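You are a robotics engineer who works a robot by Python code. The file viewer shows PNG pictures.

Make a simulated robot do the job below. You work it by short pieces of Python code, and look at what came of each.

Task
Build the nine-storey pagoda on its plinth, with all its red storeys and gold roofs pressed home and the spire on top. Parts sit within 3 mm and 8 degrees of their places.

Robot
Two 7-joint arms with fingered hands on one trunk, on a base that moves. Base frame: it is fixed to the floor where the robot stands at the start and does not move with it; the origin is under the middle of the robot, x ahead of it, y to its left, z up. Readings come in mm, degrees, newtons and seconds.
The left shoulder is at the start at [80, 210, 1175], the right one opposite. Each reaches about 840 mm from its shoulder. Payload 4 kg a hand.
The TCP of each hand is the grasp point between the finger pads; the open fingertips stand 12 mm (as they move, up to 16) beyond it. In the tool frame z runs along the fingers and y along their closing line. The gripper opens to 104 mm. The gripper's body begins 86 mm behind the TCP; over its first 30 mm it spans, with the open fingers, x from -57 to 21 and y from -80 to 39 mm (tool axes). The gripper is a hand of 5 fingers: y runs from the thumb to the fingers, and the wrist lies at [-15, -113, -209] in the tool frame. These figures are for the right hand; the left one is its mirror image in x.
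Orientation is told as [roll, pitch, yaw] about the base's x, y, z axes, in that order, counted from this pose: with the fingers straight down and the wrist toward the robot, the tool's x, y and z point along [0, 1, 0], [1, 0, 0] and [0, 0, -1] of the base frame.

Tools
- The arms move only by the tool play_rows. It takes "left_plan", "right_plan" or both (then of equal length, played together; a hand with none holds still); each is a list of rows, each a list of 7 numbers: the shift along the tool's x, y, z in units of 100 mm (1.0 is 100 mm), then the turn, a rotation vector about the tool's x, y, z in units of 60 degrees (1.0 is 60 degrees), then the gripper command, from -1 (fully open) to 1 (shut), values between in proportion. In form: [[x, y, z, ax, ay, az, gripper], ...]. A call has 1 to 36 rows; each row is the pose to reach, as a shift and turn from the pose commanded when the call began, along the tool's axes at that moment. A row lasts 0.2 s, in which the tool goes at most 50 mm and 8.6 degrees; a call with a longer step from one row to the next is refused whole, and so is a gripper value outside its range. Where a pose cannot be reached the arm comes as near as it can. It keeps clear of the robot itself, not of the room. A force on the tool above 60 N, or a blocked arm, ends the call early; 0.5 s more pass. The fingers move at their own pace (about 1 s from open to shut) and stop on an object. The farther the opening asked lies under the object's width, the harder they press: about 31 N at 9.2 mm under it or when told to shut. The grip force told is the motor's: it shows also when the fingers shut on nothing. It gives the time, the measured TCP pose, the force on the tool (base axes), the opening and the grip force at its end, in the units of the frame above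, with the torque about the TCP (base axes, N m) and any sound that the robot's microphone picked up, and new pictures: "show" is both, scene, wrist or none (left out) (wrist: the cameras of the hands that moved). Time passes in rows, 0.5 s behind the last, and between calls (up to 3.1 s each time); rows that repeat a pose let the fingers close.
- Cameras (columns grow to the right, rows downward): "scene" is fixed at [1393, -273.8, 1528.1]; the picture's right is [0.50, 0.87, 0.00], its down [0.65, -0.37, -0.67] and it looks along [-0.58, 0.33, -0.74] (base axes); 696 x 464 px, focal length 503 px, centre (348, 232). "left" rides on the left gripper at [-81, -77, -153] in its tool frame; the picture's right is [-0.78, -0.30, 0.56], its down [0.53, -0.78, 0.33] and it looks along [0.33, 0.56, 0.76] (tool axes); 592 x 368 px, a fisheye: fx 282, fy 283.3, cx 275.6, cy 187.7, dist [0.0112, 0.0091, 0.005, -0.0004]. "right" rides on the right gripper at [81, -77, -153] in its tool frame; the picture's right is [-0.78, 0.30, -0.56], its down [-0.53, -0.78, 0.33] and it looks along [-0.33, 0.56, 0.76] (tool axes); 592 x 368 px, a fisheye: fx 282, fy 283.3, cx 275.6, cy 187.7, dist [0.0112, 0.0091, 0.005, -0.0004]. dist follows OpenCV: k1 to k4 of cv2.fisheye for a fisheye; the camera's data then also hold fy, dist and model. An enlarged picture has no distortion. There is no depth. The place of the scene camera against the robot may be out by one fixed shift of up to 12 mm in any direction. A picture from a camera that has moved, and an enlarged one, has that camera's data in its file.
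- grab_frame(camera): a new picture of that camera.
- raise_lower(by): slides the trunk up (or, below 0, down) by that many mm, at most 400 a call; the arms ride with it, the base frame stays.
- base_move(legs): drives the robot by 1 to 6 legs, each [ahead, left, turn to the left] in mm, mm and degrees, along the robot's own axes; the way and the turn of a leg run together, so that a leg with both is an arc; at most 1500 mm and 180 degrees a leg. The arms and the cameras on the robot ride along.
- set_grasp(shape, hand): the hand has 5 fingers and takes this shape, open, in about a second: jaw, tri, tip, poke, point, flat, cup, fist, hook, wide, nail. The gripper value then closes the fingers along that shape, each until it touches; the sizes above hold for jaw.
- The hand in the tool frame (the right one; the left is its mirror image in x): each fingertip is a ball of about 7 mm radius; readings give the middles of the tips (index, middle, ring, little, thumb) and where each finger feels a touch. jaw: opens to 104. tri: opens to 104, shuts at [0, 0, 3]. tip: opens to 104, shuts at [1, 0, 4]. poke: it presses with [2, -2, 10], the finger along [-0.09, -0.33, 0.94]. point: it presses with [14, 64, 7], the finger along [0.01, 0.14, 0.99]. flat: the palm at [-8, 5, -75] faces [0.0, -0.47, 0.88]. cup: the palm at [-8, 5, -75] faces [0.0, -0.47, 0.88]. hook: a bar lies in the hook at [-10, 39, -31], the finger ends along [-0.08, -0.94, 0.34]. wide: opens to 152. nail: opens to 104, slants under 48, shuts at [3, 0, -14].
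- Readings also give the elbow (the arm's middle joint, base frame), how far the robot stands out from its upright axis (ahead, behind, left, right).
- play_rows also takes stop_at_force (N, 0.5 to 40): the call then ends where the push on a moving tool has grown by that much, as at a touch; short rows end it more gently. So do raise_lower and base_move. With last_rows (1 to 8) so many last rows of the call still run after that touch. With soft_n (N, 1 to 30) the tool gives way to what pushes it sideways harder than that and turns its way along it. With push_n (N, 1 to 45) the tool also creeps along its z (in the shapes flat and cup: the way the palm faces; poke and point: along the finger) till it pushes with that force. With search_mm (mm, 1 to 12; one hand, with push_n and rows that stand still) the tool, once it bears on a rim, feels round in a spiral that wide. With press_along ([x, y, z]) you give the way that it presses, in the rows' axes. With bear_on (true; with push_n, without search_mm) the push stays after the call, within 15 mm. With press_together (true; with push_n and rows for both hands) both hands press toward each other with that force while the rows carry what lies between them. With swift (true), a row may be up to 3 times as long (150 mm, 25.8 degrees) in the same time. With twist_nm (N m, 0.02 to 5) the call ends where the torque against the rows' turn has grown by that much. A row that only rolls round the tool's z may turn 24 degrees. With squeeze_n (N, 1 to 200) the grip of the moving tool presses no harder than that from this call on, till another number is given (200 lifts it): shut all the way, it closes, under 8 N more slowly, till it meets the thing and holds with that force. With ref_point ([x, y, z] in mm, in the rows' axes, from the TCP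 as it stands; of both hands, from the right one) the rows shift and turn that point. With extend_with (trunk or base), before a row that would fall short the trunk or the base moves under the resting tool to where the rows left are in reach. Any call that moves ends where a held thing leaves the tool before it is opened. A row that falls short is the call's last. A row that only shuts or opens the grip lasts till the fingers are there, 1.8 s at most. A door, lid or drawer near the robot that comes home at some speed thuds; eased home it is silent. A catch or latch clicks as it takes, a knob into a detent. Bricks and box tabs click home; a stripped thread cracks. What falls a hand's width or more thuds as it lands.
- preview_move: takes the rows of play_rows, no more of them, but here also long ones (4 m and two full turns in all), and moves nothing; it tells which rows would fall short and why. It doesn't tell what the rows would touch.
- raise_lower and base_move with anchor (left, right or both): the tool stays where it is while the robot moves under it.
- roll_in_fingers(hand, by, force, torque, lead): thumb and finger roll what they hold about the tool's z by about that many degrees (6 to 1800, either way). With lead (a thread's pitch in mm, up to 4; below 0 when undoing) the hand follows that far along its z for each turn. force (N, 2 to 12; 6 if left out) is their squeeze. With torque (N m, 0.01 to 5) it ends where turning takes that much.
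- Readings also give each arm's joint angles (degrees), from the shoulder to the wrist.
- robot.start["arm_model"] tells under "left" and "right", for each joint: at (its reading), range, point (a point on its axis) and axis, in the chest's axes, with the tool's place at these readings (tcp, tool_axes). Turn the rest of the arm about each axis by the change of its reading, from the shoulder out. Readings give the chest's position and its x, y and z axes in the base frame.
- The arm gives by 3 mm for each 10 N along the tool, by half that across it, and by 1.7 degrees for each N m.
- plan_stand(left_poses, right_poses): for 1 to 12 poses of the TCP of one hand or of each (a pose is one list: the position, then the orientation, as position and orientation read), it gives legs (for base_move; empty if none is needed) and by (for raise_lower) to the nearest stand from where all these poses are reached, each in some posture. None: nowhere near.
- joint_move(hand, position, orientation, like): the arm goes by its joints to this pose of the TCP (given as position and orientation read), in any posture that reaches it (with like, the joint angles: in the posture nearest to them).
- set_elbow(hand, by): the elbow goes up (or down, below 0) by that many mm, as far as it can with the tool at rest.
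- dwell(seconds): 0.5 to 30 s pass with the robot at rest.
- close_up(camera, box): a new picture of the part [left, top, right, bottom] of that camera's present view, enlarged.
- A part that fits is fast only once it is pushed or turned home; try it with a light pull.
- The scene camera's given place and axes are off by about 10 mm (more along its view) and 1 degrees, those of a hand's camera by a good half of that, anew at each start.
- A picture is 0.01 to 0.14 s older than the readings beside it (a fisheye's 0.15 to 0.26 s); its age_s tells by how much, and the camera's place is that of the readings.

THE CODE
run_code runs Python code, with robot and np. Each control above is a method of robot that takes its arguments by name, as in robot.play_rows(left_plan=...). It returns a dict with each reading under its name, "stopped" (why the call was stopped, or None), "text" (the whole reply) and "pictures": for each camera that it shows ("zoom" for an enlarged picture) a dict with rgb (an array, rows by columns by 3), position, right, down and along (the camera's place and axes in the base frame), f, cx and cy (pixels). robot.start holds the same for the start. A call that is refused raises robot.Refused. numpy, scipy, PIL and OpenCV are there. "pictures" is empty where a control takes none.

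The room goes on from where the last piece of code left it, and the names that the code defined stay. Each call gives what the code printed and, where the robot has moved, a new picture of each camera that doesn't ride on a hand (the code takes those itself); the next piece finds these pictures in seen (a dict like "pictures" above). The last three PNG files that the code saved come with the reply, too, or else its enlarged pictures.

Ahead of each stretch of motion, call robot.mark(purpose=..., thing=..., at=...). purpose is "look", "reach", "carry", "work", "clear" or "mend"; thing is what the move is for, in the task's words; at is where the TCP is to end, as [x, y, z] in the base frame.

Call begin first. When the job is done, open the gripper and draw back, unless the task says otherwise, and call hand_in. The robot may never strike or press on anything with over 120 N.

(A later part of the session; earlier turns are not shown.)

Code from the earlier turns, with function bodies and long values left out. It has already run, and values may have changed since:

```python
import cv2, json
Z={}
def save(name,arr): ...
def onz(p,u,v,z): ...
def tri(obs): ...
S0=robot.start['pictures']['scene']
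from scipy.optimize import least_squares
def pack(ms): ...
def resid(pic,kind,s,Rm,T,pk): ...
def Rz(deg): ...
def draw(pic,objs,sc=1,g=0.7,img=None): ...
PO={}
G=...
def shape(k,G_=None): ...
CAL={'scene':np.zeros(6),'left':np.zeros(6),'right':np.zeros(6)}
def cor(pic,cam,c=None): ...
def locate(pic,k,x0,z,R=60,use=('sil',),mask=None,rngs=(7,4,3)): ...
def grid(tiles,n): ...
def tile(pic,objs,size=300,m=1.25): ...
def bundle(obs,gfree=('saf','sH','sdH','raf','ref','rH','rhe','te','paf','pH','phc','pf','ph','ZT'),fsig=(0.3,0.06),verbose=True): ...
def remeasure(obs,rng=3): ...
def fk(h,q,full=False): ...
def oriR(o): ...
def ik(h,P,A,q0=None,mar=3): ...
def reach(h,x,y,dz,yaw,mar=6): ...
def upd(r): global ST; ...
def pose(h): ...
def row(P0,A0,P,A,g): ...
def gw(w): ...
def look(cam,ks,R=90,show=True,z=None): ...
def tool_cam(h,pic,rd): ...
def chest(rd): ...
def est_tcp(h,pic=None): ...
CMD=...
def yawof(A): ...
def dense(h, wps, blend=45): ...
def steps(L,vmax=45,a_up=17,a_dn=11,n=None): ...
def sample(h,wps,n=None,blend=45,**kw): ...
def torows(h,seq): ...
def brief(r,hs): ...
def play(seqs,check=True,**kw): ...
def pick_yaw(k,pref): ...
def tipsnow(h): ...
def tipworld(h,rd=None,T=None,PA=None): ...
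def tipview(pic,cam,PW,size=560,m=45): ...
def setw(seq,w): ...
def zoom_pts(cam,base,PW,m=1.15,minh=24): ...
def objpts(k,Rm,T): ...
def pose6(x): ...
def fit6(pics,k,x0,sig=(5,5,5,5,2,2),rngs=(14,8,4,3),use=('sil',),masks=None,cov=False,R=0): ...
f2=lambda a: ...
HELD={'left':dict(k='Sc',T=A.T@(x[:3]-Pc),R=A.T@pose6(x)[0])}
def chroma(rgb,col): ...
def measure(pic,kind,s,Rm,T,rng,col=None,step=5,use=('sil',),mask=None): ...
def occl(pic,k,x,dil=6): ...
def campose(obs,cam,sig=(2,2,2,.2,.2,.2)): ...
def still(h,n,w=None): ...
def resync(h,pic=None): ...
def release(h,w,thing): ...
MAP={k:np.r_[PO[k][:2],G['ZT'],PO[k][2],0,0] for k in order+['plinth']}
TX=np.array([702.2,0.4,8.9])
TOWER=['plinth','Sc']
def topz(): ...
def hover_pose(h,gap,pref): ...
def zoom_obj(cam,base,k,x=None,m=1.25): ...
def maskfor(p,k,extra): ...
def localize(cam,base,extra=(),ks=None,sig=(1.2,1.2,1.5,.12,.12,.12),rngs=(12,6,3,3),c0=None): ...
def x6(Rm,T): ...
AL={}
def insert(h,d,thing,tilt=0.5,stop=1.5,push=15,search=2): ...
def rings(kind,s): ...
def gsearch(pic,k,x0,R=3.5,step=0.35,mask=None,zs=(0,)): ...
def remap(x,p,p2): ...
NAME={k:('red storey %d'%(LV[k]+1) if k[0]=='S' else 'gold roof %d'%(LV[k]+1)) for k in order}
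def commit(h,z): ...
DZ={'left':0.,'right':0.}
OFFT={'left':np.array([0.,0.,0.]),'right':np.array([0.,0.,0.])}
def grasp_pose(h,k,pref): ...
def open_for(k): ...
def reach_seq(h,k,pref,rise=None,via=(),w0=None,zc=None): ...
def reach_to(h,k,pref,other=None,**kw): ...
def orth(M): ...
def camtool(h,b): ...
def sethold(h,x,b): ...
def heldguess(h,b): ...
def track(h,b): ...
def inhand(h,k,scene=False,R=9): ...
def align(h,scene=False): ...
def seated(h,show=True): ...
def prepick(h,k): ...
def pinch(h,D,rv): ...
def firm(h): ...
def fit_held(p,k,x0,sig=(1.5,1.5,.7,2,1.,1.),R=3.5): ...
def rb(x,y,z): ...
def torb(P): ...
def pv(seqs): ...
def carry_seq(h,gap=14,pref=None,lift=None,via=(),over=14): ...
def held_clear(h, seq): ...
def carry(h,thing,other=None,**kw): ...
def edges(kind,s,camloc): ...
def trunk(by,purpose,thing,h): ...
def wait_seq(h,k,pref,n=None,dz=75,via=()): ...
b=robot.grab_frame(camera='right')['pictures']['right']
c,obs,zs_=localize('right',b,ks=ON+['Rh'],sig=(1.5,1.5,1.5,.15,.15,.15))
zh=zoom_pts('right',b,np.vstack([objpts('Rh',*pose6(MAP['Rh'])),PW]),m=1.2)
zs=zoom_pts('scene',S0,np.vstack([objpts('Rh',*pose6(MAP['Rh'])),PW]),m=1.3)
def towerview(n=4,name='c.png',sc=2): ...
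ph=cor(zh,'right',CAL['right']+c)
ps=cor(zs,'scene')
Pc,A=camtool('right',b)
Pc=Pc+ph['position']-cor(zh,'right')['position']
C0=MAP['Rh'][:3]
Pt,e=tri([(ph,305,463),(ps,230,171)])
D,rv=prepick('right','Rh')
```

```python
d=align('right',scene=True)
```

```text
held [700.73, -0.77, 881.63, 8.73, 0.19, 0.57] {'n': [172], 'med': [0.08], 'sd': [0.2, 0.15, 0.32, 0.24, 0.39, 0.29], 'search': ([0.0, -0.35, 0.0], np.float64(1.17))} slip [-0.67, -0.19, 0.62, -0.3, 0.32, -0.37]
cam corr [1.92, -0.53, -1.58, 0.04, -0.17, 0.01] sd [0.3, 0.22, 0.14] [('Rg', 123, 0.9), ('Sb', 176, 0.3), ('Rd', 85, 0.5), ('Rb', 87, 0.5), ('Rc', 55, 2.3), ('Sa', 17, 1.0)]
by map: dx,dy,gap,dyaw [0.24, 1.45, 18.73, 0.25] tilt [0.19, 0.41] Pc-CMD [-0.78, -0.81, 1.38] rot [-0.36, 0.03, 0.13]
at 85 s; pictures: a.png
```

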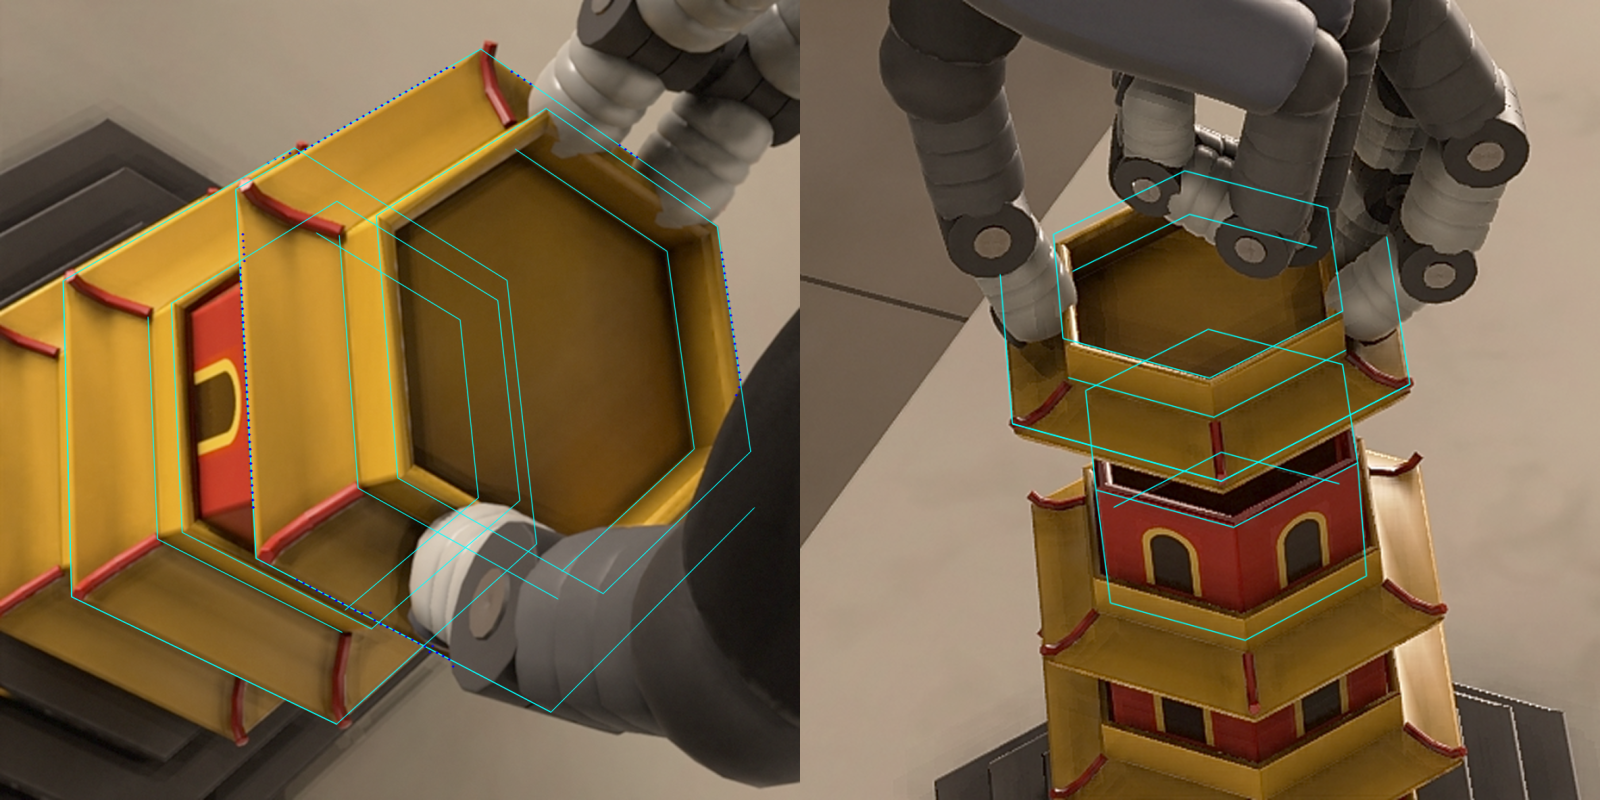

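```python
def greymask(p,er=13,th=0.3):
    g=(np.maximum(chroma(p['rgb'],'red'),chroma(p['rgb'],'gold'))<th).astype(np.uint8); return cv2.erode(g,np.ones((er,er),np.uint8))
def npts(pk): return sum(len(q) for e,q in pk)
def sideuse(k): return ('sil','any') if k[0]=='R' else ('sil',)
def joint(h,use_scene=True,wtab=0.35,verbose=True):
    k=HELD[h]['k']; kind,s=shape(k); z=AL['z']; b=AL['b']; c=AL['c'].copy(); x=AL['x'].copy(); zsn=AL['zs']; ps=cor(zsn,'scene')
    tw=[t for t in TOWER if t[0]!='S'][-4:]
    zt=zoom_pts(h,b,np.vstack([objpts(t,*pose6(MAP[t])) for t in tw]),m=1.05)
    tab=[o for o in AL['obs'] if o[0] not in TOWER]; sh=np.zeros(2); xs=None
    if use_scene:
        xs,info=gsearch(ps,k,x,R=4.2,step=0.3); print(' scene search',info)
    for it,rng in enumerate((4,3,3)):
        p=cor(z,h,CAL[h]+c); pt=cor(zt,h,CAL[h]+c)
        pkh=pack(measure(p,kind,s,*pose6(x),rng,use=('sil','isil','any'),mask=greymask(p)))
        tob=[]
        for t in tw:
            pk=pack(measure(pt,*shape(t),*pose6(MAP[t]),rng,use=sideuse(t),mask=maskfor(pt,t,[(k,x)])|greymask(pt)))
            if npts(pk)>=10: tob.append((t,pk))
        if use_scene:
            xx=xs if it==0 else x
            pks=pack(measure(ps,kind,s,*pose6(xx),2.5,step=4,use=('sil','any') if kind=='R' else ('sil',),mask=greymask(ps,7)))
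            sob=[(t,pack(measure(ps,*shape(t),*pose6(MAP[t]),2.5,step=4,use=sideuse(t),mask=maskfor(ps,t,[(k,xx)])|greymask(ps,7)))) for t in TOWER[-4:] if t[0]=='R']
        def parts(v):
            x_,c_,sh_=v[:6],v[6:12],v[12:]; p=cor(z,h,CAL[h]+c_); pt=cor(zt,h,CAL[h]+c_)
            out={'held':resid(p,kind,s,*pose6(x_),pkh)}
            for t,pk in tob: out['h'+t]=resid(pt,*shape(t),*pose6(MAP[t]),pk)
            for t,z_,pk in tab: out['t'+t]=resid(cor(z_,h,CAL[h]+c_),*shape(t),*pose6(MAP[t]),pk)/max(1,z_['f']/1500)
            if use_scene:
                q=dict(ps,cx=ps['cx']+sh_[0],cy=ps['cy']+sh_[1]); out['Sheld']=resid(q,kind,s,*pose6(x_),pks)
                for t,pk in sob: out['S'+t]=resid(q,*shape(t),*pose6(MAP[t]),pk)
            return out
        v=np.r_[x,c,sh]; v0=np.r_[AL['x'][:4],0,0,np.zeros(8)]; sg=np.array([5,5,5,3,1,1,1.5,1.5,1.5,.15,.15,.15,1.5,1.5])
        for j in range(4):
            pr=parts(v); w=np.concatenate([(0.3*(wtab if n[0]=='t' else 1.6 if n=='Sheld' else 1))/np.sqrt(1+(r_/(20 if (it==0 and j==0 and n=='Sheld') else 1.))**2) for n,r_ in pr.items()])
            r=least_squares(lambda v: np.r_[np.concatenate(list(parts(v).values()))*w,(v-v0)/sg],v); v=r.x
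        x,c,sh=v[:6],v[6:12],v[12:]
    sd=np.sqrt(np.diag(np.linalg.inv(r.jac.T@r.jac))); d=np.r_[TX[:2]-x[:2],x[2]-topz(),(TX[2]-x[3]+30)%60-30]
    print('joint',use_scene,'dx,dy,gap,dyaw',f2(d),'tilt',f2(x[4:]),'sd',f2(sd[:4]),'c',f2(c),'sh',f2(sh),{n:(len(a),round(float(np.median(np.abs(a))),2)) for n,a in parts(v).items() if len(a)})
    p=cor(z,h,CAL[h]+c); top=[t for t in TOWER if t[0]!='S'][-1]
    ims=[cv2.resize(draw(p,[(kind,s,*pose6(x),pkh),(*shape(top),*pose6(MAP[top]),None)],sc=2),(800,800),interpolation=cv2.INTER_AREA)]
    q=dict(ps,cx=ps['cx']+sh[0],cy=ps['cy']+sh[1]); im=draw(q,[(kind,s,*pose6(x),pks if use_scene else None)],sc=2); ims.append(cv2.resize(im[:,232:232+928],(800,800),interpolation=cv2.INTER_AREA))
    save('a.png',np.hstack(ims)); return d,x
dn,xn=joint('right',use_scene=False); dj,xj=joint('right')
```

```text
joint False dx,dy,gap,dyaw [0.24, 1.67, 18.17, 0.27] tilt [0.12, 0.37] sd [0.34, 0.23, 0.62, 0.36] c [1.44, 0.19, -1.13, -0.04, -0.2, -0.0] sh [0.0, 0.0] {'held': (172, 0.07), 'hRa': (166, 0.33), 'hRc': (150, 2.36), 'tRg': (123, 1.68), 'tSb': (176, 0.89), 'tRd': (85, 0.61), 'tRb': (87, 0.42)}
 scene search ([2.1, -0.6, 0.0], np.float64(1.02))
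joint True dx,dy,gap,dyaw [-0.11, 1.67, 16.93, 0.27] tilt [0.47, 0.8] sd [0.17, 0.15, 0.2, 0.29] c [1.36, 0.96, -0.36, -0.12, -0.18, -0.07] sh [0.62, 1.34] {'held': (174, 0.16), 'hRa': (166, 0.42), 'hRc': (151, 1.49), 'tRg': (123, 4.62), 'tSb': (176, 1.49), 'tRd': (85, 0.66), 'tRb': (87, 0.49), 'Sheld': (117, 0.36), 'SRa': (37, 0.22), 'SRc': (124, 0.17)}
at 85 s; pictures: a.png
```

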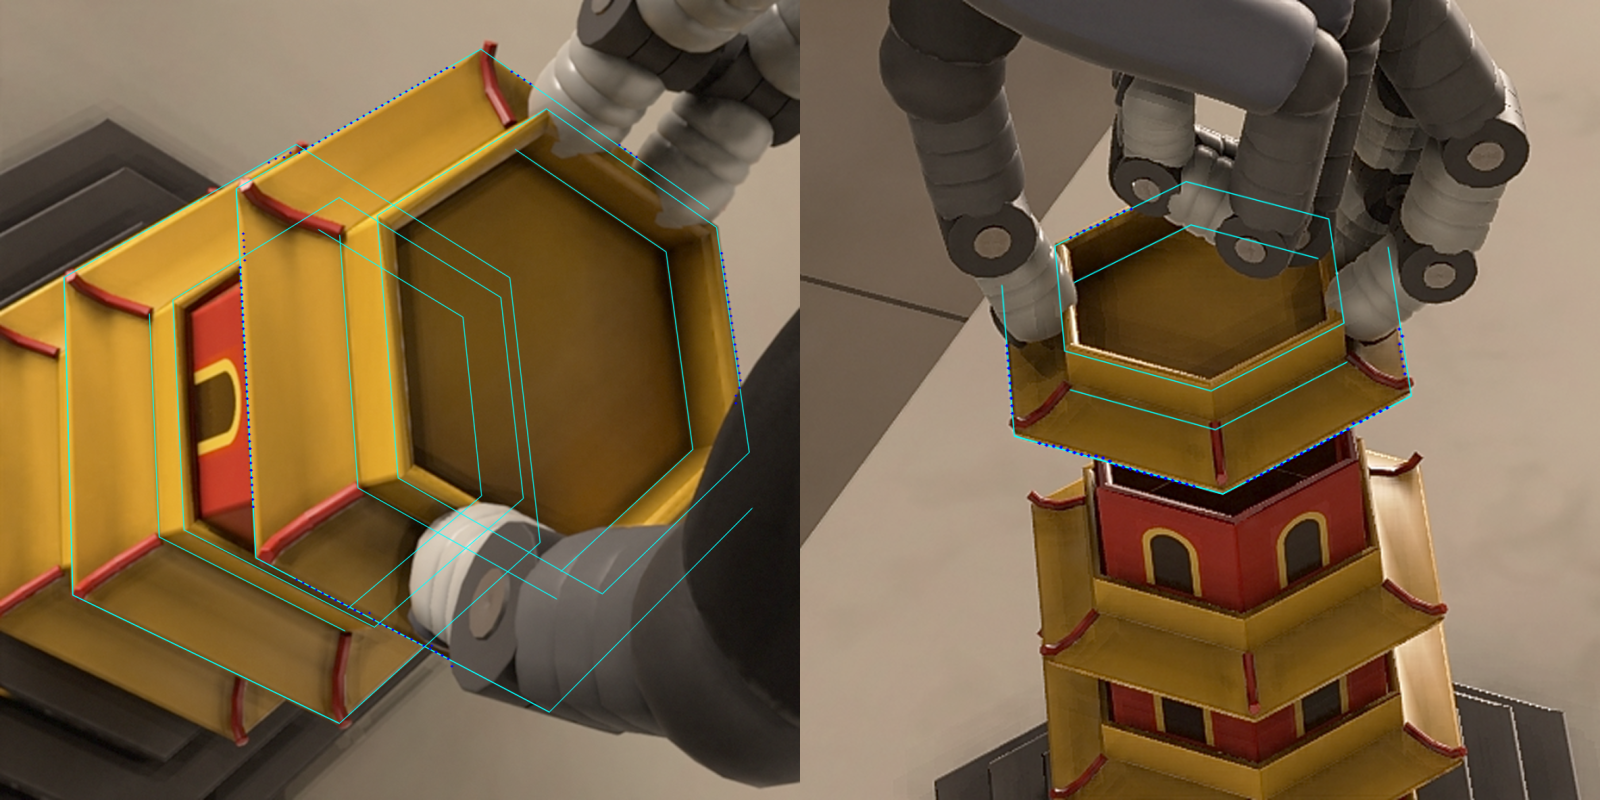

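```python
d=np.array([0.05,1.67,17.3,0.27]); AL['x']=xj
r=insert('right',d,NAME['Rh'],tilt=0.3)
```

```text
t 86.4 stopped None []
  right [701.3, 0.5, 891.6] [-0.1, 0.4, 69.1] cmd [700.5   1.6 891.1] F [0.4, -0.6, -1.0] T [-0.01, -0.03, 0.0] w 43.8 gf 19.5 tips [[9.1, 29.3, 4.2], [-9.8, 28.3, 3.8], [1.2, -30.9, 2.7]] q [-25.7, -6.5, -16.0, 122.8, -8.8, -80.4, 10.1] elb [628.3, -363.9, 949.8]
  | right_touch: [[9.3, 25.0, 3.6], [-8.9, 24.6, 4.1], -, -, [0.8, -27.2, 3.3]]
  | right joints allow a turn about the tool's z of: [60.0, -240.0]
t 88.5 stopped stopped in row 1 (right hand): it sank and bears again, or is held from two sides; the commanded pose is now the measured one [('heard', 'snap')]
  right [700.8, 1.4, 886.8] [-0.5, 0.4, 69.0] cmd [700.5   1.6 891.1] F [-1.2, -1.7, 3.8] T [-0.07, 0.04, 0.0] w 43.6 gf 20.0 tips [[8.4, 29.0, 3.1], [-8.7, 29.2, 2.4], [1.7, -31.9, 2.6]] q [-25.9, -6.4, -16.3, 122.1, -9.6, -80.1, 10.4] elb [628.6, -366.2, 949.6]
  | left_mean force: [-0.08, 0.19, 0.07]
  | right_mean force: [0.23, -0.74, 7.33]
  | right_touch: [[9.0, 24.6, 3.1], [-8.8, 24.5, 3.9], -, -, [0.5, -27.9, 2.9]]
  | right joints allow a turn about the tool's z of: [60.0, -240.0]
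  | the right tool went since the first touch: [0.2, 0.5, -0.1]
  | heard: snap
  | stopped in row 1 (right hand): it sank and bears again, or is held from two sides; the commanded pose is now the measured one
sank 4.8
at 88 s; pictures: scene
```

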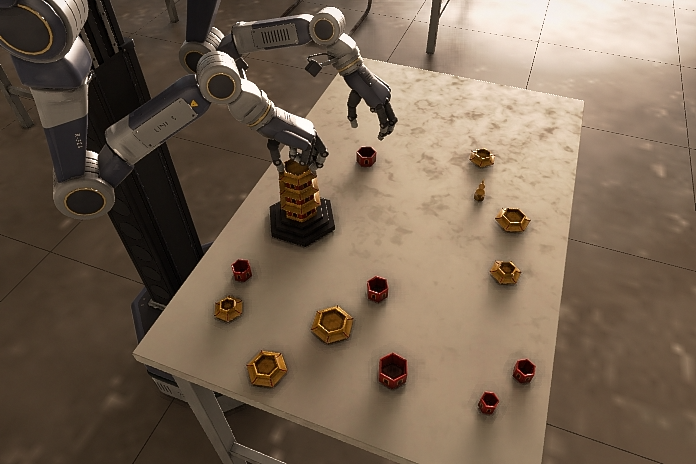

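```python
x3=seated('right'); MAP['Rh']=np.r_[TX[:2],topz()-4,TX[2],0,0]; TOWER.append('Rh'); zt=towerview(7,'a.png',sc=3); TOWER.pop()
```

```text
cam corr [0.56, 2.27, -0.6, 0.07, 0.04, 0.15] sd [0.38, 0.25, 0.14] [('Rg', 140, 0.7), ('Sb', 187, 0.4), ('Rd', 86, 0.4), ('Rb', 91, 0.9), ('Re', 18, 0.2), ('Rc', 46, 1.6)]
seated free [702.59, 0.08, 862.75, 8.07, -0.49, 0.08] [0.6] | on axis z 863.17 [1.15] depth 2.46 | TCP [699.8, 2.04, 887.63]
at 88 s; pictures: c.png
```

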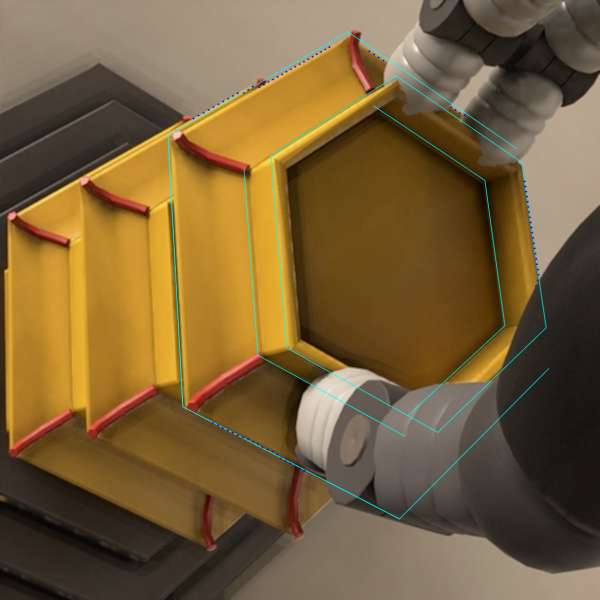

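```python
TOWER.append('Rh'); zt=towerview(7,'a.png',sc=2); ps=cor(zt,'scene')
for t in [t for t in TOWER if t[0]=='R']:
    kind,s=shape(t); m=maskfor(ps,t,[])|greymask(ps,7)
    pk=pack(measure(ps,kind,s,*pose6(MAP[t]),5,step=3,use=('any','rim','aux','sil'),mask=m))
    print(t,MAP[t][2],[(e[0],e[1],e[6],len(q),round(float(np.median(resid(ps,kind,s,*pose6(MAP[t]),[(e,q)]))),1)) for e,q in pk])
TOWER.pop()
for t,pic in (('Rg',Z['Rg']),('Ri',Z['Ri']),('Rh',Z['Rh'])):
    p=cor(pic,'scene'); kind,s=shape(t); x=np.r_[PO[t][:2],G['ZT'],PO[t][2],0,0]
    pk=pack(measure(p,kind,s,*pose6(x),5,step=3,use=('any','rim','aux','sil')))
    print(t,[(e[0],e[1],e[6],len(q),round(float(np.median(resid(p,kind,s,*pose6(x),[(e,q)]))),1)) for e,q in pk])
```

```text
Ra 785.5 [('et', 0, 'sil', 19, -0.7), ('et', 3, 'sil', 20, 0.7), ('eb', 4, 'sil', 31, -1.0), ('eb', 5, 'sil', 30, -1.8), ('cb', 4, 'aux', 22, 2.2), ('cb', 5, 'aux', 21, 4.3), ('eb', 4, 'any', 32, -1.0), ('eb', 5, 'any', 31, -1.7)]
Rc 823.9 [('et', 0, 'sil', 20, -0.8), ('et', 3, 'sil', 21, 1.1), ('eb', 4, 'sil', 30, -0.8), ('eb', 5, 'sil', 30, -2.0), ('cb', 4, 'aux', 21, 2.7), ('cb', 5, 'aux', 19, 4.1), ('eb', 4, 'any', 31, -0.8), ('eb', 5, 'any', 30, -2.0)]
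Rh 861.6269917805138 [('et', 0, 'sil', 6, 0.1), ('top', 2, 'sil', 14, 1.4), ('et', 3, 'sil', 13, 1.8), ('eb', 4, 'sil', 30, -0.7), ('top', 4, 'rim', 21, 3.8), ('eb', 5, 'sil', 29, -2.5), ('top', 5, 'rim', 21, 4.0), ('if', 1, 'aux', 8, 0.7), ('if', 2, 'aux', 7, 1.0), ('cb', 4, 'aux', 20, 3.3), ('cb', 5, 'aux', 18, 3.7), ('eb', 4, 'any', 30, -0.8), ('eb', 5, 'any', 29, -2.5)]
Rg [('eb', 0, 'sil', 28, 0.1), ('top', 0, 'rim', 20, 0.3), ('et', 1, 'sil', 29, -0.1), ('et', 2, 'sil', 31, -0.4), ('et', 3, 'sil', 28, 0.1), ('eb', 4, 'sil', 30, 0.1), ('top', 4, 'rim', 21, 3.3), ('eb', 5, 'sil', 33, -0.2), ('top', 5, 'rim', 23, 2.9), ('cb', 0, 'aux', 18, 4.9), ('if', 1, 'aux', 12, -3.5), ('if', 2, 'aux', 15, 1.2), ('if', 3, 'aux', 16, -5.2), ('cb', 4, 'aux', 19, 1.3), ('cb', 5, 'aux', 19, 4.6), ('eb', 0, 'any', 28, 0.1), ('eb', 4, 'any', 30, 0.1), ('eb', 5, 'any', 33, -0.2)]
Ri [('et', 0, 'sil', 27, -0.1), ('et', 1, 'sil', 29, 0.0), ('et', 2, 'sil', 30, -0.1), ('et', 3, 'sil', 28, -0.0), ('eb', 4, 'sil', 31, -0.3), ('top', 4, 'rim', 20, 3.0), ('eb', 5, 'sil', 31, 0.1), ('top', 5, 'rim', 20, 2.0), ('if', 1, 'aux', 15, 1.1), ('if', 2, 'aux', 6, 1.3), ('cb', 4, 'aux', 18, 0.8), ('cb', 5, 'aux', 19, 1.7), ('eb', 4, 'any', 31, -0.3), ('eb', 5, 'any', 31, 0.1)]
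Rh [('et', 0, 'sil', 29, 0.1), ('et', 1, 'sil', 34, -0.1), ('et', 2, 'sil', 31, -0.3), ('eb', 3, 'sil', 29, -0.1), ('top', 3, 'rim', 20, 0.9), ('eb', 4, 'sil', 35, -0.2), ('top', 4, 'rim', 25, 3.1), ('eb', 5, 'sil', 33, 0.2), ('top', 5, 'rim', 23, 3.1), ('if', 0, 'aux', 17, -3.8), ('if', 1, 'aux', 15, 4.2), ('if', 2, 'aux', 18, 1.0), ('cb', 4, 'aux', 13, 4.6), ('cb', 5, 'aux', 21, 1.6), ('eb', 3, 'any', 29, -0.1), ('eb', 4, 'any', 35, -0.2), ('eb', 5, 'any', 33, 0.2)]
at 88 s; pictures: a.png
```

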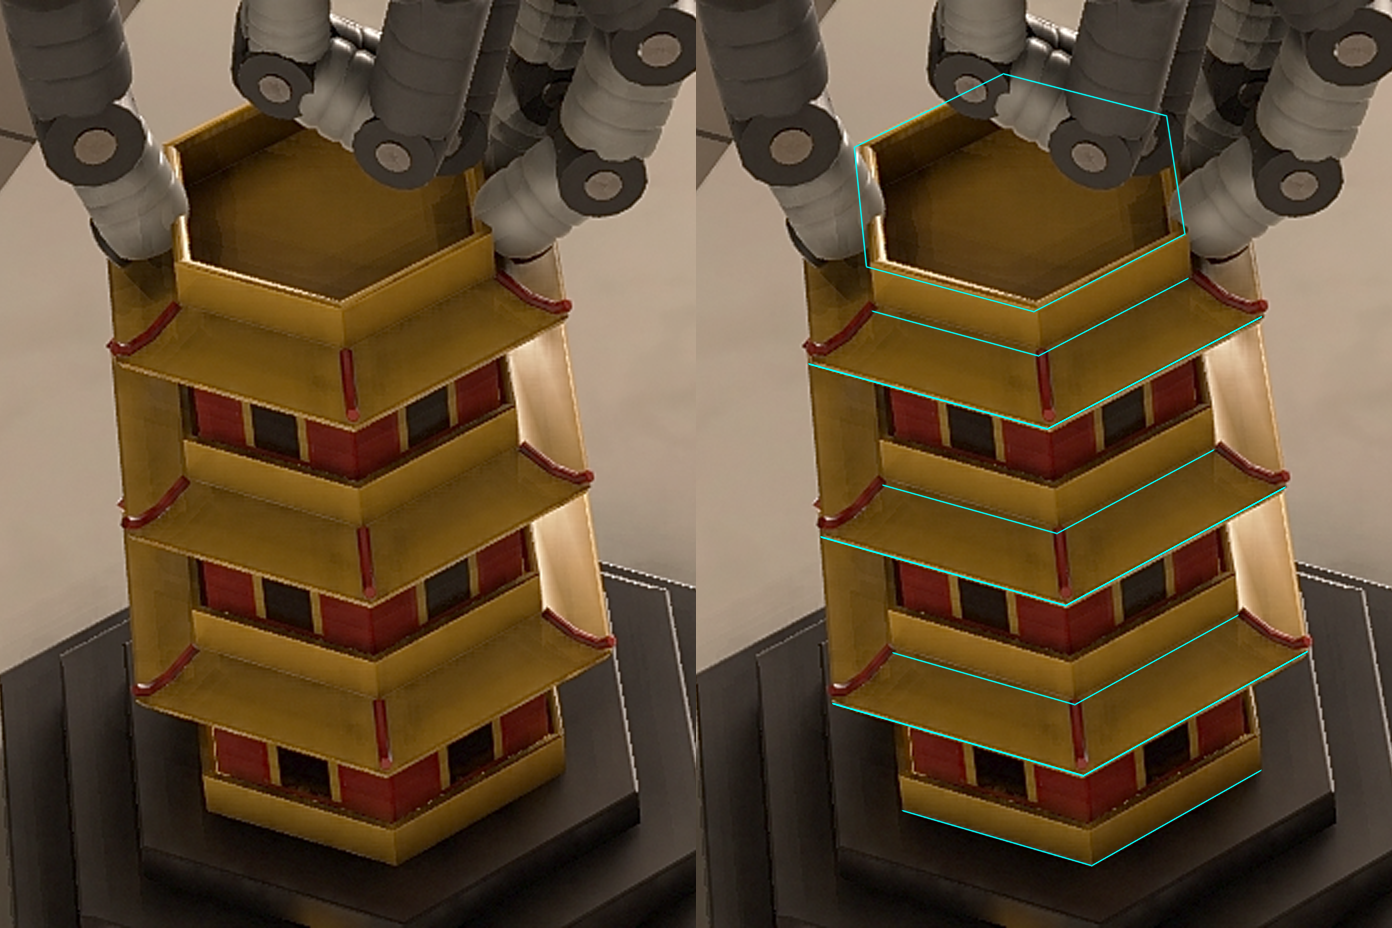

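```python
commit('right',861.7)
release('right',62,NAME['Rh'])
r=reach_to('right','Sg',50,rise=42,via=[rb(420,-95,925)])
x=inhand('right','Sg')
if firm('right'): r=carry('right',NAME['Sg'],lift=830,via=[rb(420,-95,930)])
```

```text
t 90.0 stopped None []
  right [701.1, 3.1, 886.0] [-0.6, 0.4, 69.0] cmd [700.    2.2 887.7] F [-0.2, -1.0, -0.2] T [-0.03, -0.04, 0.03] w 61.9 gf 0.0 tips [[8.1, 38.0, 4.4], [-8.9, 37.7, 4.0], [1.6, -39.8, 3.1]] q [-25.9, -6.4, -16.3, 121.9, -9.6, -79.9, 10.4] elb [628.6, -366.2, 949.6]
  | left_mean force: [-0.14, 0.06, -0.14]
  | right_mean force: [0.01, -0.62, 1.03]
  | right joints allow a turn about the tool's z of: [60.0, -240.0]
t 94.8 stopped None []
  right [1108.1, -26.4, 755.6] [-0.4, 0.0, 57.4] cmd [1106.5  -25.1  755.2] F [-0.5, -0.9, -0.5] T [0.04, -0.02, -0.01] w 41.1 gf 19.9 tips [[8.9, 26.5, 4.4], [-8.0, 27.8, 3.0], [0.0, -29.9, 2.1]] q [10.8, 34.1, 9.2, 48.5, 20.5, -53.5, -46.0] elb [779.6, -238.6, 987.2]
  | left_mean force: [-0.12, -0.11, -0.1]
  | right_mean force: [-0.02, -0.18, 0.06]
  | right_touch: [[8.4, 22.9, 3.9], [-9.1, 23.5, 3.3], -, -, [-0.3, -22.9, 3.3]]
  | right joints allow a turn about the tool's z of: [110.0, -40.0]
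in hand Sg [1105.37, -25.96, 727.31, -2.47, -0.84, -0.16] {'n': [162], 'med': [0.26], 'sd': [0.15, 0.1, 0.19, 0.35, 0.41, 0.62]} moved [-0.32, 0.43, 0.94, 0.27, -0.84, -0.16] ([0.5, 1.0, 0.0], np.float64(1.3))
 tool T [3.87, -1.08, 28.43] Pc-CMD [2.49, -1.9, 0.58] rot [-0.22, -0.44, 0.16]
hover [706.2   0.  924.2] clear 14.0
t 98.2 stopped None []
  right [707.5, -1.0, 923.7] [-0.2, 0.3, 68.7] cmd [706.2   0.  924.2] F [0.2, 0.4, -0.4] T [0.01, -0.02, -0.02] w 36.9 gf 19.7 tips [[9.5, 25.5, 4.3], [-8.6, 26.0, 3.7], [0.0, -29.9, 2.1]] q [-23.8, -1.7, -17.3, 126.4, -7.7, -88.5, 9.4] elb [641.2, -342.9, 946.1]
  | right_touch: [[8.9, 22.2, 4.0], [-8.3, 22.2, 4.8], -, -, [0.5, -24.1, 3.1]]
  | right joints allow a turn about the tool's z of: [50.0, -240.0]
at 98 s; pictures: scene, b.png
```

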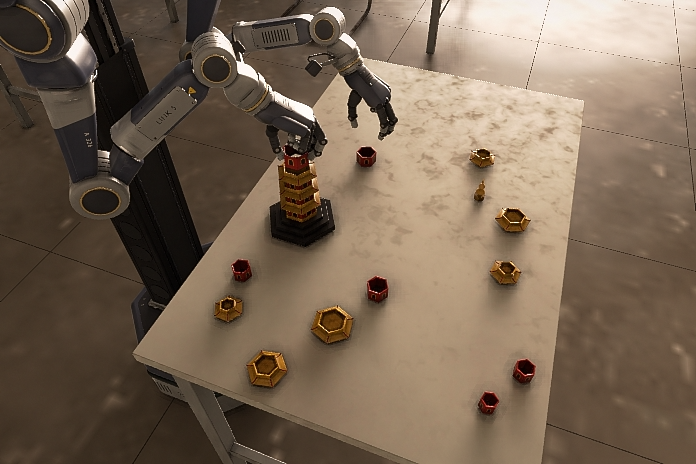

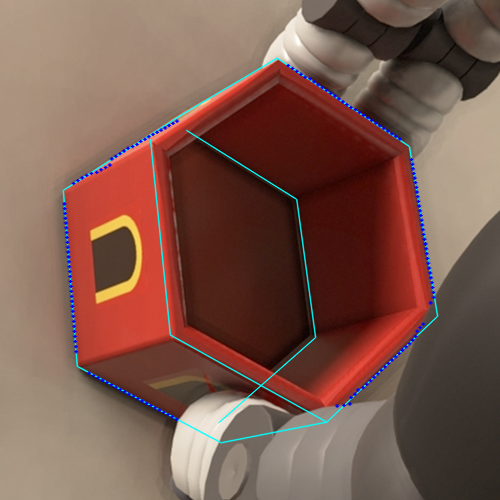

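```python
d=align('right'); dj,xj=joint('right')
```

```text
held [702.49, 1.87, 895.93, 8.96, -1.63, 1.72] {'n': [178], 'med': [0.26], 'sd': [0.14, 0.1, 0.22, 0.37, 0.3, 0.25], 'search': ([-0.35, 1.05, 0.0], np.float64(1.22))} slip [-0.49, 0.77, 0.21, 0.15, -0.62, 1.8]
cam corr [1.63, 0.31, -1.33, 0.08, -0.01, -0.01] sd [0.22, 0.18, 0.14] [('Rg', 124, 0.6), ('Sb', 174, 0.4), ('Rd', 85, 0.4), ('Rb', 87, 0.7), ('Rc', 31, 1.2), ('Rh', 99, 0.5)]
by map: dx,dy,gap,dyaw [-1.09, -0.35, 15.94, -0.0] tilt [-1.69, 1.71] Pc-CMD [0.67, 0.87, -0.04] rot [-0.35, -0.23, -0.09]
 scene search ([3.3, -1.2, 0.0], np.float64(1.15))
joint True dx,dy,gap,dyaw [-1.65, -0.49, 14.41, -0.24] tilt [-0.47, 1.4] sd [0.14, 0.13, 0.17, 0.43] c [1.15, 0.89, -1.15, 0.0, -0.07, -0.0] sh [0.36, 1.54] {'held': (177, 0.56), 'hRa': (142, 0.37), 'hRc': (103, 1.52), 'hRh': (185, 1.39), 'tRg': (124, 0.96), 'tSb': (174, 0.61), 'tRd': (85, 0.86), 'tRb': (87, 0.93), 'Sheld': (68, 0.32), 'SRc': (118, 0.36), 'SRh': (117, 0.46)}
at 98 s; pictures: a.png
```

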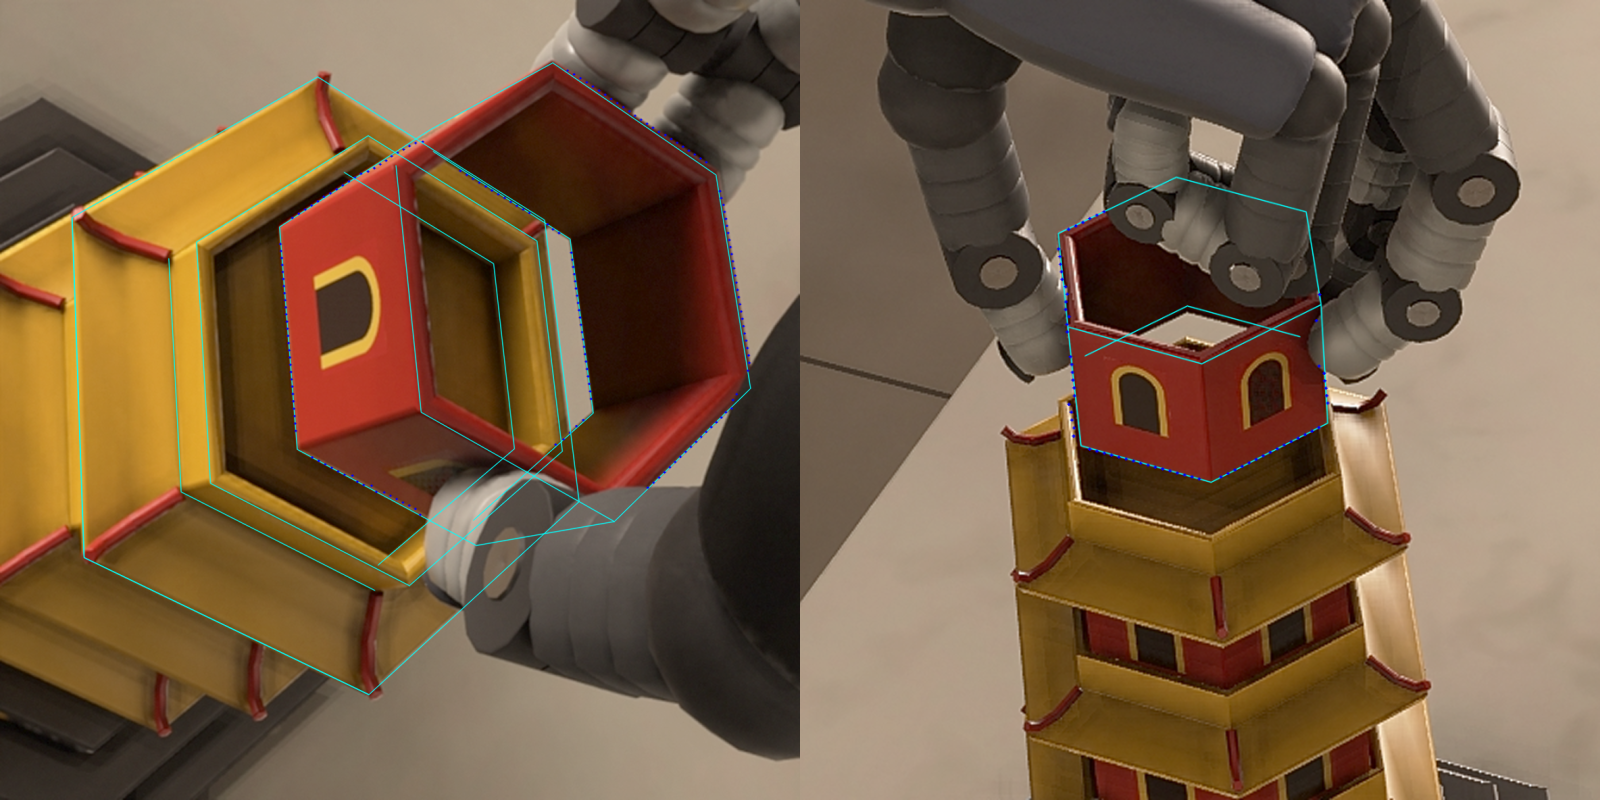

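```python
AL['x']=(xj+AL['x'])/2; d=0.75*dj+0.25*d
r=insert('right',d,NAME['Sg'],tilt=0.4)
```

```text
t 99.3 stopped None []
  right [705.2, -0.0, 909.2] [-0.7, -0.5, 68.7] cmd [704.4  -0.7 911. ] F [0.1, 0.2, 0.9] T [0.02, -0.05, -0.02] w 37.5 gf 19.6 tips [[8.2, 25.8, 3.8], [-8.6, 26.0, 3.7], [0.0, -29.9, 2.1]] q [-24.1, -4.7, -17.6, 125.4, -9.3, -84.0, 9.6] elb [632.1, -356.8, 949.6]
  | right_touch: [[7.6, 22.0, 4.3], [-9.3, 21.3, 2.8], -, -, [0.1, -24.5, 3.4]]
  | right joints allow a turn about the tool's z of: [50.0, -240.0]
t 103.2 stopped stopped in row 1 (right hand): it sank and bears again, or is held from two sides; the commanded pose is now the measured one [('heard', 'snap')]
  right [704.4, 0.1, 900.6] [-0.6, 0.1, 67.8] cmd [704.4  -0.7 911. ] F [-1.1, -2.3, 3.7] T [-0.02, 0.0, 0.02] w 37.9 gf 19.8 tips [[8.7, 25.3, 4.1], [-7.8, 25.0, 2.2], [-1.2, -30.4, 2.7]] q [-24.1, -5.0, -17.8, 123.9, -9.7, -83.0, 10.8] elb [630.8, -355.7, 948.4]
  | left_mean force: [-0.06, 0.12, -0.03]
  | right_mean force: [-0.45, 0.37, 5.44]
  | right_touch: [[8.7, 20.2, 4.1], [-8.4, 21.1, 2.8], -, -, [-0.2, -25.1, 2.8]]
  | right joints allow a turn about the tool's z of: [60.0, -240.0]
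  | the right tool went since the first touch: [0.2, 0.6, -7.7]
  | heard: snap
  | stopped in row 1 (right hand): it sank and bears again, or is held from two sides; the commanded pose is now the measured one
sank 8.6
at 103 s; pictures: scene
```

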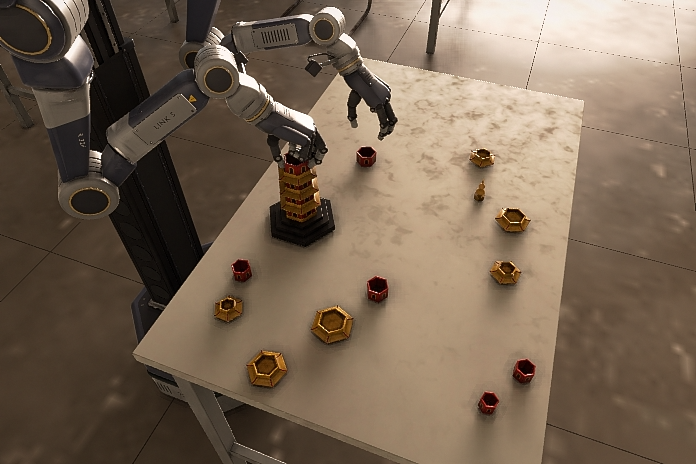

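```python
def seatz(k):
    return topz()-(4.0 if k[0]=='R' else 7.9)
def seated(h,show=True):
    k=HELD[h]['k']; b=robot.grab_frame(camera=h)['pictures'][h]; kind,s=shape(k); E=est_tcp(h,b)
    x0=heldguess(h,b); x0[4:]=0; x0[3]=TX[2]
    z=zoom_pts(h,b,np.vstack([objpts(k,*pose6(x0))]+[objpts(t,*pose6(MAP[t])) for t in TOWER[-2:]]),m=1.12); p=cor(z,h)
    c,obs,zs=localize(h,b,extra=[(k,x0)],sig=(1.5,1.5,2,.2,.2,.2))
    p2=cor(z,h,CAL[h]+c); x1=np.r_[TX[:2],remap(x0,p,p2)[2],TX[2],0,0]
    x1,info=gsearch(p2,k,x1,R=0,zs=np.arange(-4,4.1,.25))
    x3,pks,st3=fit6([p2],k,x1,sig=(.1,.1,3,.2,.1,.1),rngs=(4,3)); x2,_,st=fit6([p2],k,x3,sig=(2,2,2,1,.7,.7),rngs=(4,3))
    xe=np.r_[TX[:2],seatz(k),TX[2],0,0]
    Pc,A=camtool(h,b); Pm=Pc+p2['position']-p['position']+(xe[:3]-x3[:3])*0.7
    CMD[h][0]=Pm; CMD[h][1]=orth(A+pose(h)[1])
    print('seated free',f2(x2),st['med'],'| on axis z',round(x3[2],2),st3['med'],'depth',round(topz()-x3[2],2),'| TCP',f2(E.mean(0)),'map',f2(Pm))
    zsn=zoom_pts('scene',S0,np.vstack([objpts(k,*pose6(xe))]+[objpts(t,*pose6(MAP[t])) for t in TOWER[-2:]])); ps=cor(zsn,'scene')
    a=cv2.resize(draw(p2,[(kind,s,*pose6(x3),pks[0])],sc=2),(700,700),interpolation=cv2.INTER_AREA)
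    b_=cv2.resize(draw(ps,[(kind,s,*pose6(xe),None)],sc=2)[114:814,346:1046],(700,700))
    save('c.png',np.hstack([a,b_])); return xe
xe=seated('right')
```

```text
cam corr [1.93, 1.18, -0.74, 0.15, 0.17, 0.16] sd [0.31, 0.2, 0.14] [('Rg', 123, 0.7), ('Sb', 185, 0.3), ('Rd', 85, 0.5), ('Rb', 92, 0.9), ('Re', 25, 0.5), ('Rc', 38, 1.3), ('Rh', 69, 1.6)]
seated free [702.46, 0.27, 874.76, 9.33, -0.12, -0.03] [0.29] | on axis z 874.94 [0.39] depth 6.84 | TCP [704.05, 0.47, 901.24] map [706.27, 0.4, 901.83]
at 103 s; pictures: c.png
```

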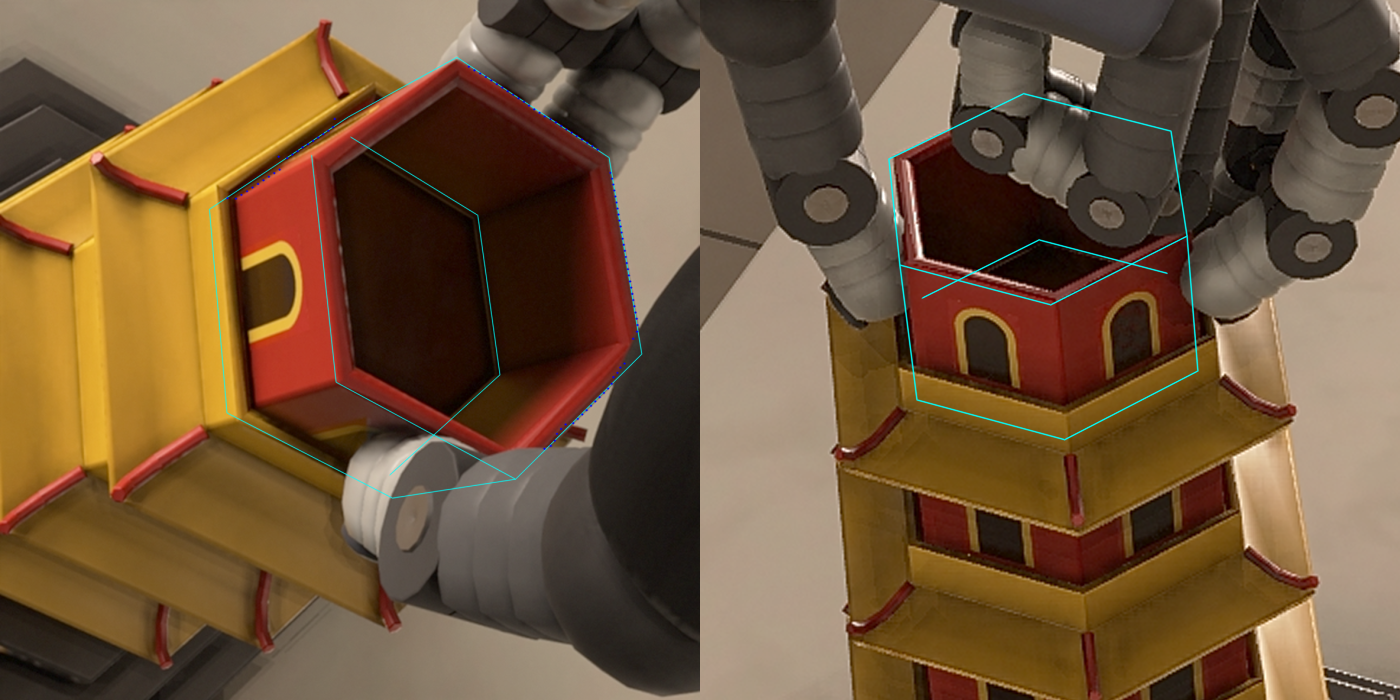

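```python
commit('right',xe[2])
release('right',59,NAME['Sg'])
r=reach_to('right','Rg',50,rise=42,via=[rb(390,-100,940)])
```

```text
t 105.5 stopped None []
  right [704.4, 0.0, 900.6] [-0.4, 0.2, 67.9] cmd [706.3   0.4 901.8] F [-0.7, -0.2, -0.4] T [0.02, -0.02, 0.0] w 59.0 gf 0.0 tips [[8.7, 36.6, 4.3], [-8.3, 35.5, 4.1], [-0.8, -38.4, 3.1]] q [-24.1, -5.1, -17.7, 124.0, -9.8, -82.9, 10.7] elb [631.0, -359.9, 947.5]
  | left_mean force: [-0.19, -0.08, -0.2]
  | right_mean force: [0.19, -0.25, 0.79]
  | right joints allow a turn about the tool's z of: [50.0, -240.0]
t 108.6 stopped None []
  right [969.4, -67.6, 764.6] [0.2, 0.2, 47.3] cmd [971.6 -68.7 766.5] F [0.3, 0.0, 0.1] T [0.0, -0.01, 0.01] w 59.0 gf 0.1 tips [[8.7, 36.6, 4.3], [-8.3, 35.5, 4.1], [-0.8, -38.4, 3.1]] q [2.5, 4.0, 6.8, 87.9, 11.9, -56.8, -20.6] elb [647.8, -313.9, 946.4]
  | right joints allow a turn about the tool's z of: [180.0, -160.0]
at 109 s; pictures: scene
```

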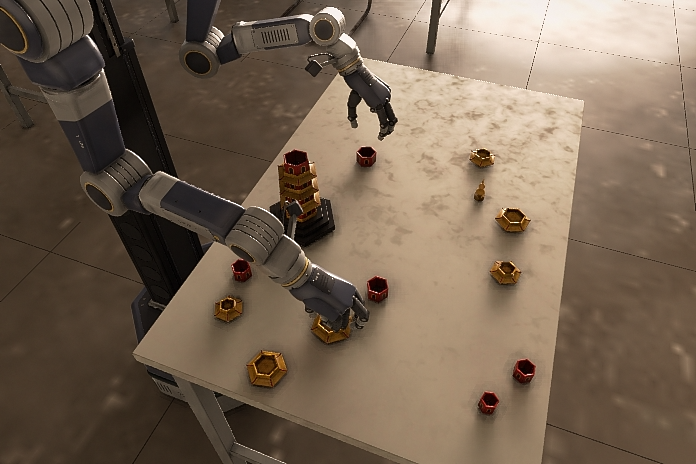

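```python
def do_roof(h,k,**kw):
    D,rv=prepick(h,k)
    assert np.hypot(*D[:2])<5 and -19<D[2]<-9
    pinch(h,D,rv); x=inhand(h,k)
    if firm(h) and kw: return carry(h,NAME[k],**kw)
r=do_roof('right','Rg',lift=850,via=[rb(400,-105,945)])
```

```text
cam corr [1.76, 0.43, 1.43, 0.07, -0.06, -0.04] sd [0.21, 0.25, 0.19] [('Se', 171, 0.3), ('Sh', 110, 0.3), ('Si', 100, 0.4), ('Rg', 118, 0.2)]
roof [970.61, -69.74, 726.37, -13.01, -0.0, -0.0] [0.08] to go [-0.21, -1.71, -11.16] Pc-CMD [-1.98, 2.44, -2.58] rot [-0.06, 0.26, 0.37] tips [[11.0, 35.8, 7.5], [-6.0, 35.2, 8.5], [1.6, -38.8, 6.5]]
t 111.0 stopped None []
  right [969.7, -70.9, 752.5] [0.2, 0.3, 46.8] cmd [971.4 -70.4 755.3] F [0.3, 0.4, 0.8] T [0.0, 0.0, -0.02] w 39.6 gf 19.7 tips [[8.2, 26.4, 4.7], [-9.4, 28.1, 4.3], [-0.4, -28.1, 3.0]] q [2.5, 3.4, 6.9, 86.3, 12.0, -54.6, -20.6] elb [641.9, -315.2, 942.7]
  | left_mean force: [0.19, 0.1, 0.05]
  | right_mean force: [-0.05, -0.07, 0.09]
  | right_touch: [[7.9, 23.0, 4.6], [-8.7, 23.6, 4.6], -, -, [0.1, -25.3, 3.3]]
  | right joints allow a turn about the tool's z of: [180.0, -160.0]
in hand Rg [971.03, -69.72, 726.5, -13.0, 0.02, 1.04] {'n': [108], 'med': [0.13], 'sd': [0.3, 0.11, 0.41, 0.34, 0.44, 0.41]} moved [0.42, 0.02, 0.13, 0.02, 0.02, 1.04] ([1.5, -0.5, 0.0], np.float64(1.13))
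 tool T [-0.58, 1.23, 27.19] Pc-CMD [-1.59, 0.18, -1.62] rot [-0.07, 0.42, 0.18]
hover [701.2  -0.5 943.8] clear 14.0
t 114.0 stopped None []
  right [699.6, -0.3, 940.9] [0.2, 0.3, 68.8] cmd [701.2  -0.5 943.8] F [0.2, 0.7, -1.2] T [0.01, 0.02, -0.02] w 39.1 gf 20.0 tips [[8.2, 26.4, 4.7], [-9.4, 28.1, 4.3], [-0.4, -28.1, 3.0]] q [-24.4, 1.5, -18.7, 128.3, -7.7, -93.7, 11.0] elb [647.2, -327.7, 945.6]
  | right_touch: [[7.9, 22.4, 4.1], [-9.2, 22.3, 3.6], -, -, [0.1, -24.3, 3.7]]
  | right joints allow a turn about the tool's z of: [40.0, -240.0]
at 114 s; pictures: scene, b.png
```

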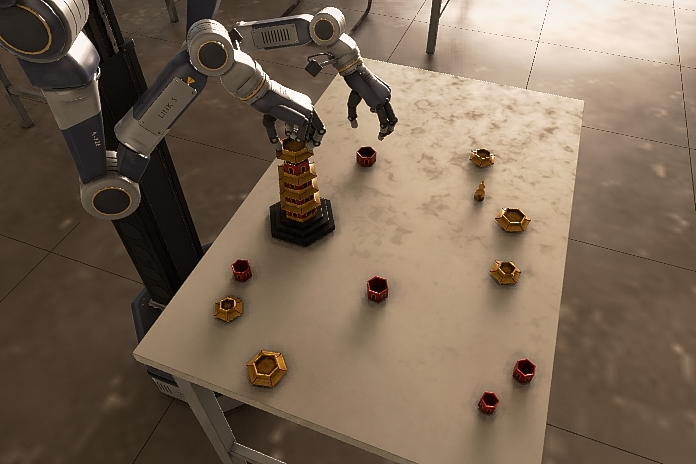

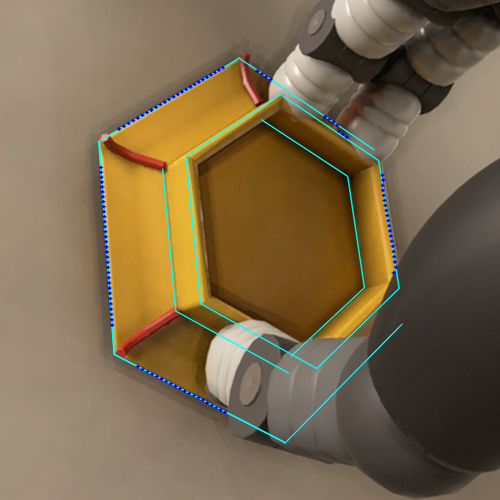

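```python
d=align('right'); dj,xj=joint('right')
```

```text
held [702.02, 1.18, 916.45, 8.52, -0.98, 0.57] {'n': [167], 'med': [0.16], 'sd': [0.22, 0.16, 0.33, 0.26, 0.43, 0.31], 'search': ([0.0, -0.35, 0.0], np.float64(1.14))} slip [-0.38, -0.45, 0.89, -0.29, -0.37, -0.38]
cam corr [0.06, 1.16, -1.92, -0.01, 0.05, 0.04] sd [0.32, 0.39, 0.36] [('Sb', 164, 0.3), ('Rd', 82, 0.2), ('Rb', 85, 0.7), ('Rh', 59, 1.0)]
by map: dx,dy,gap,dyaw [1.01, 1.01, 14.89, 0.32] tilt [-1.0, 0.61] Pc-CMD [0.26, 1.38, -1.03] rot [-0.31, 0.12, -0.09]
 scene search ([1.8, -0.0, 0.0], np.float64(1.03))
joint True dx,dy,gap,dyaw [0.9, 0.82, 13.65, 0.27] tilt [-0.82, 0.84] sd [0.18, 0.16, 0.2, 0.31] c [-0.51, 1.57, -1.21, -0.06, 0.02, 0.02] sh [0.97, 1.55] {'held': (168, 0.17), 'hRa': (145, 0.35), 'hRc': (101, 2.94), 'hRh': (138, 2.33), 'tSb': (164, 0.76), 'tRd': (82, 0.42), 'tRb': (85, 0.69), 'Sheld': (114, 0.5), 'SRc': (36, 0.26), 'SRh': (118, 0.31)}
at 114 s; pictures: a.png
```

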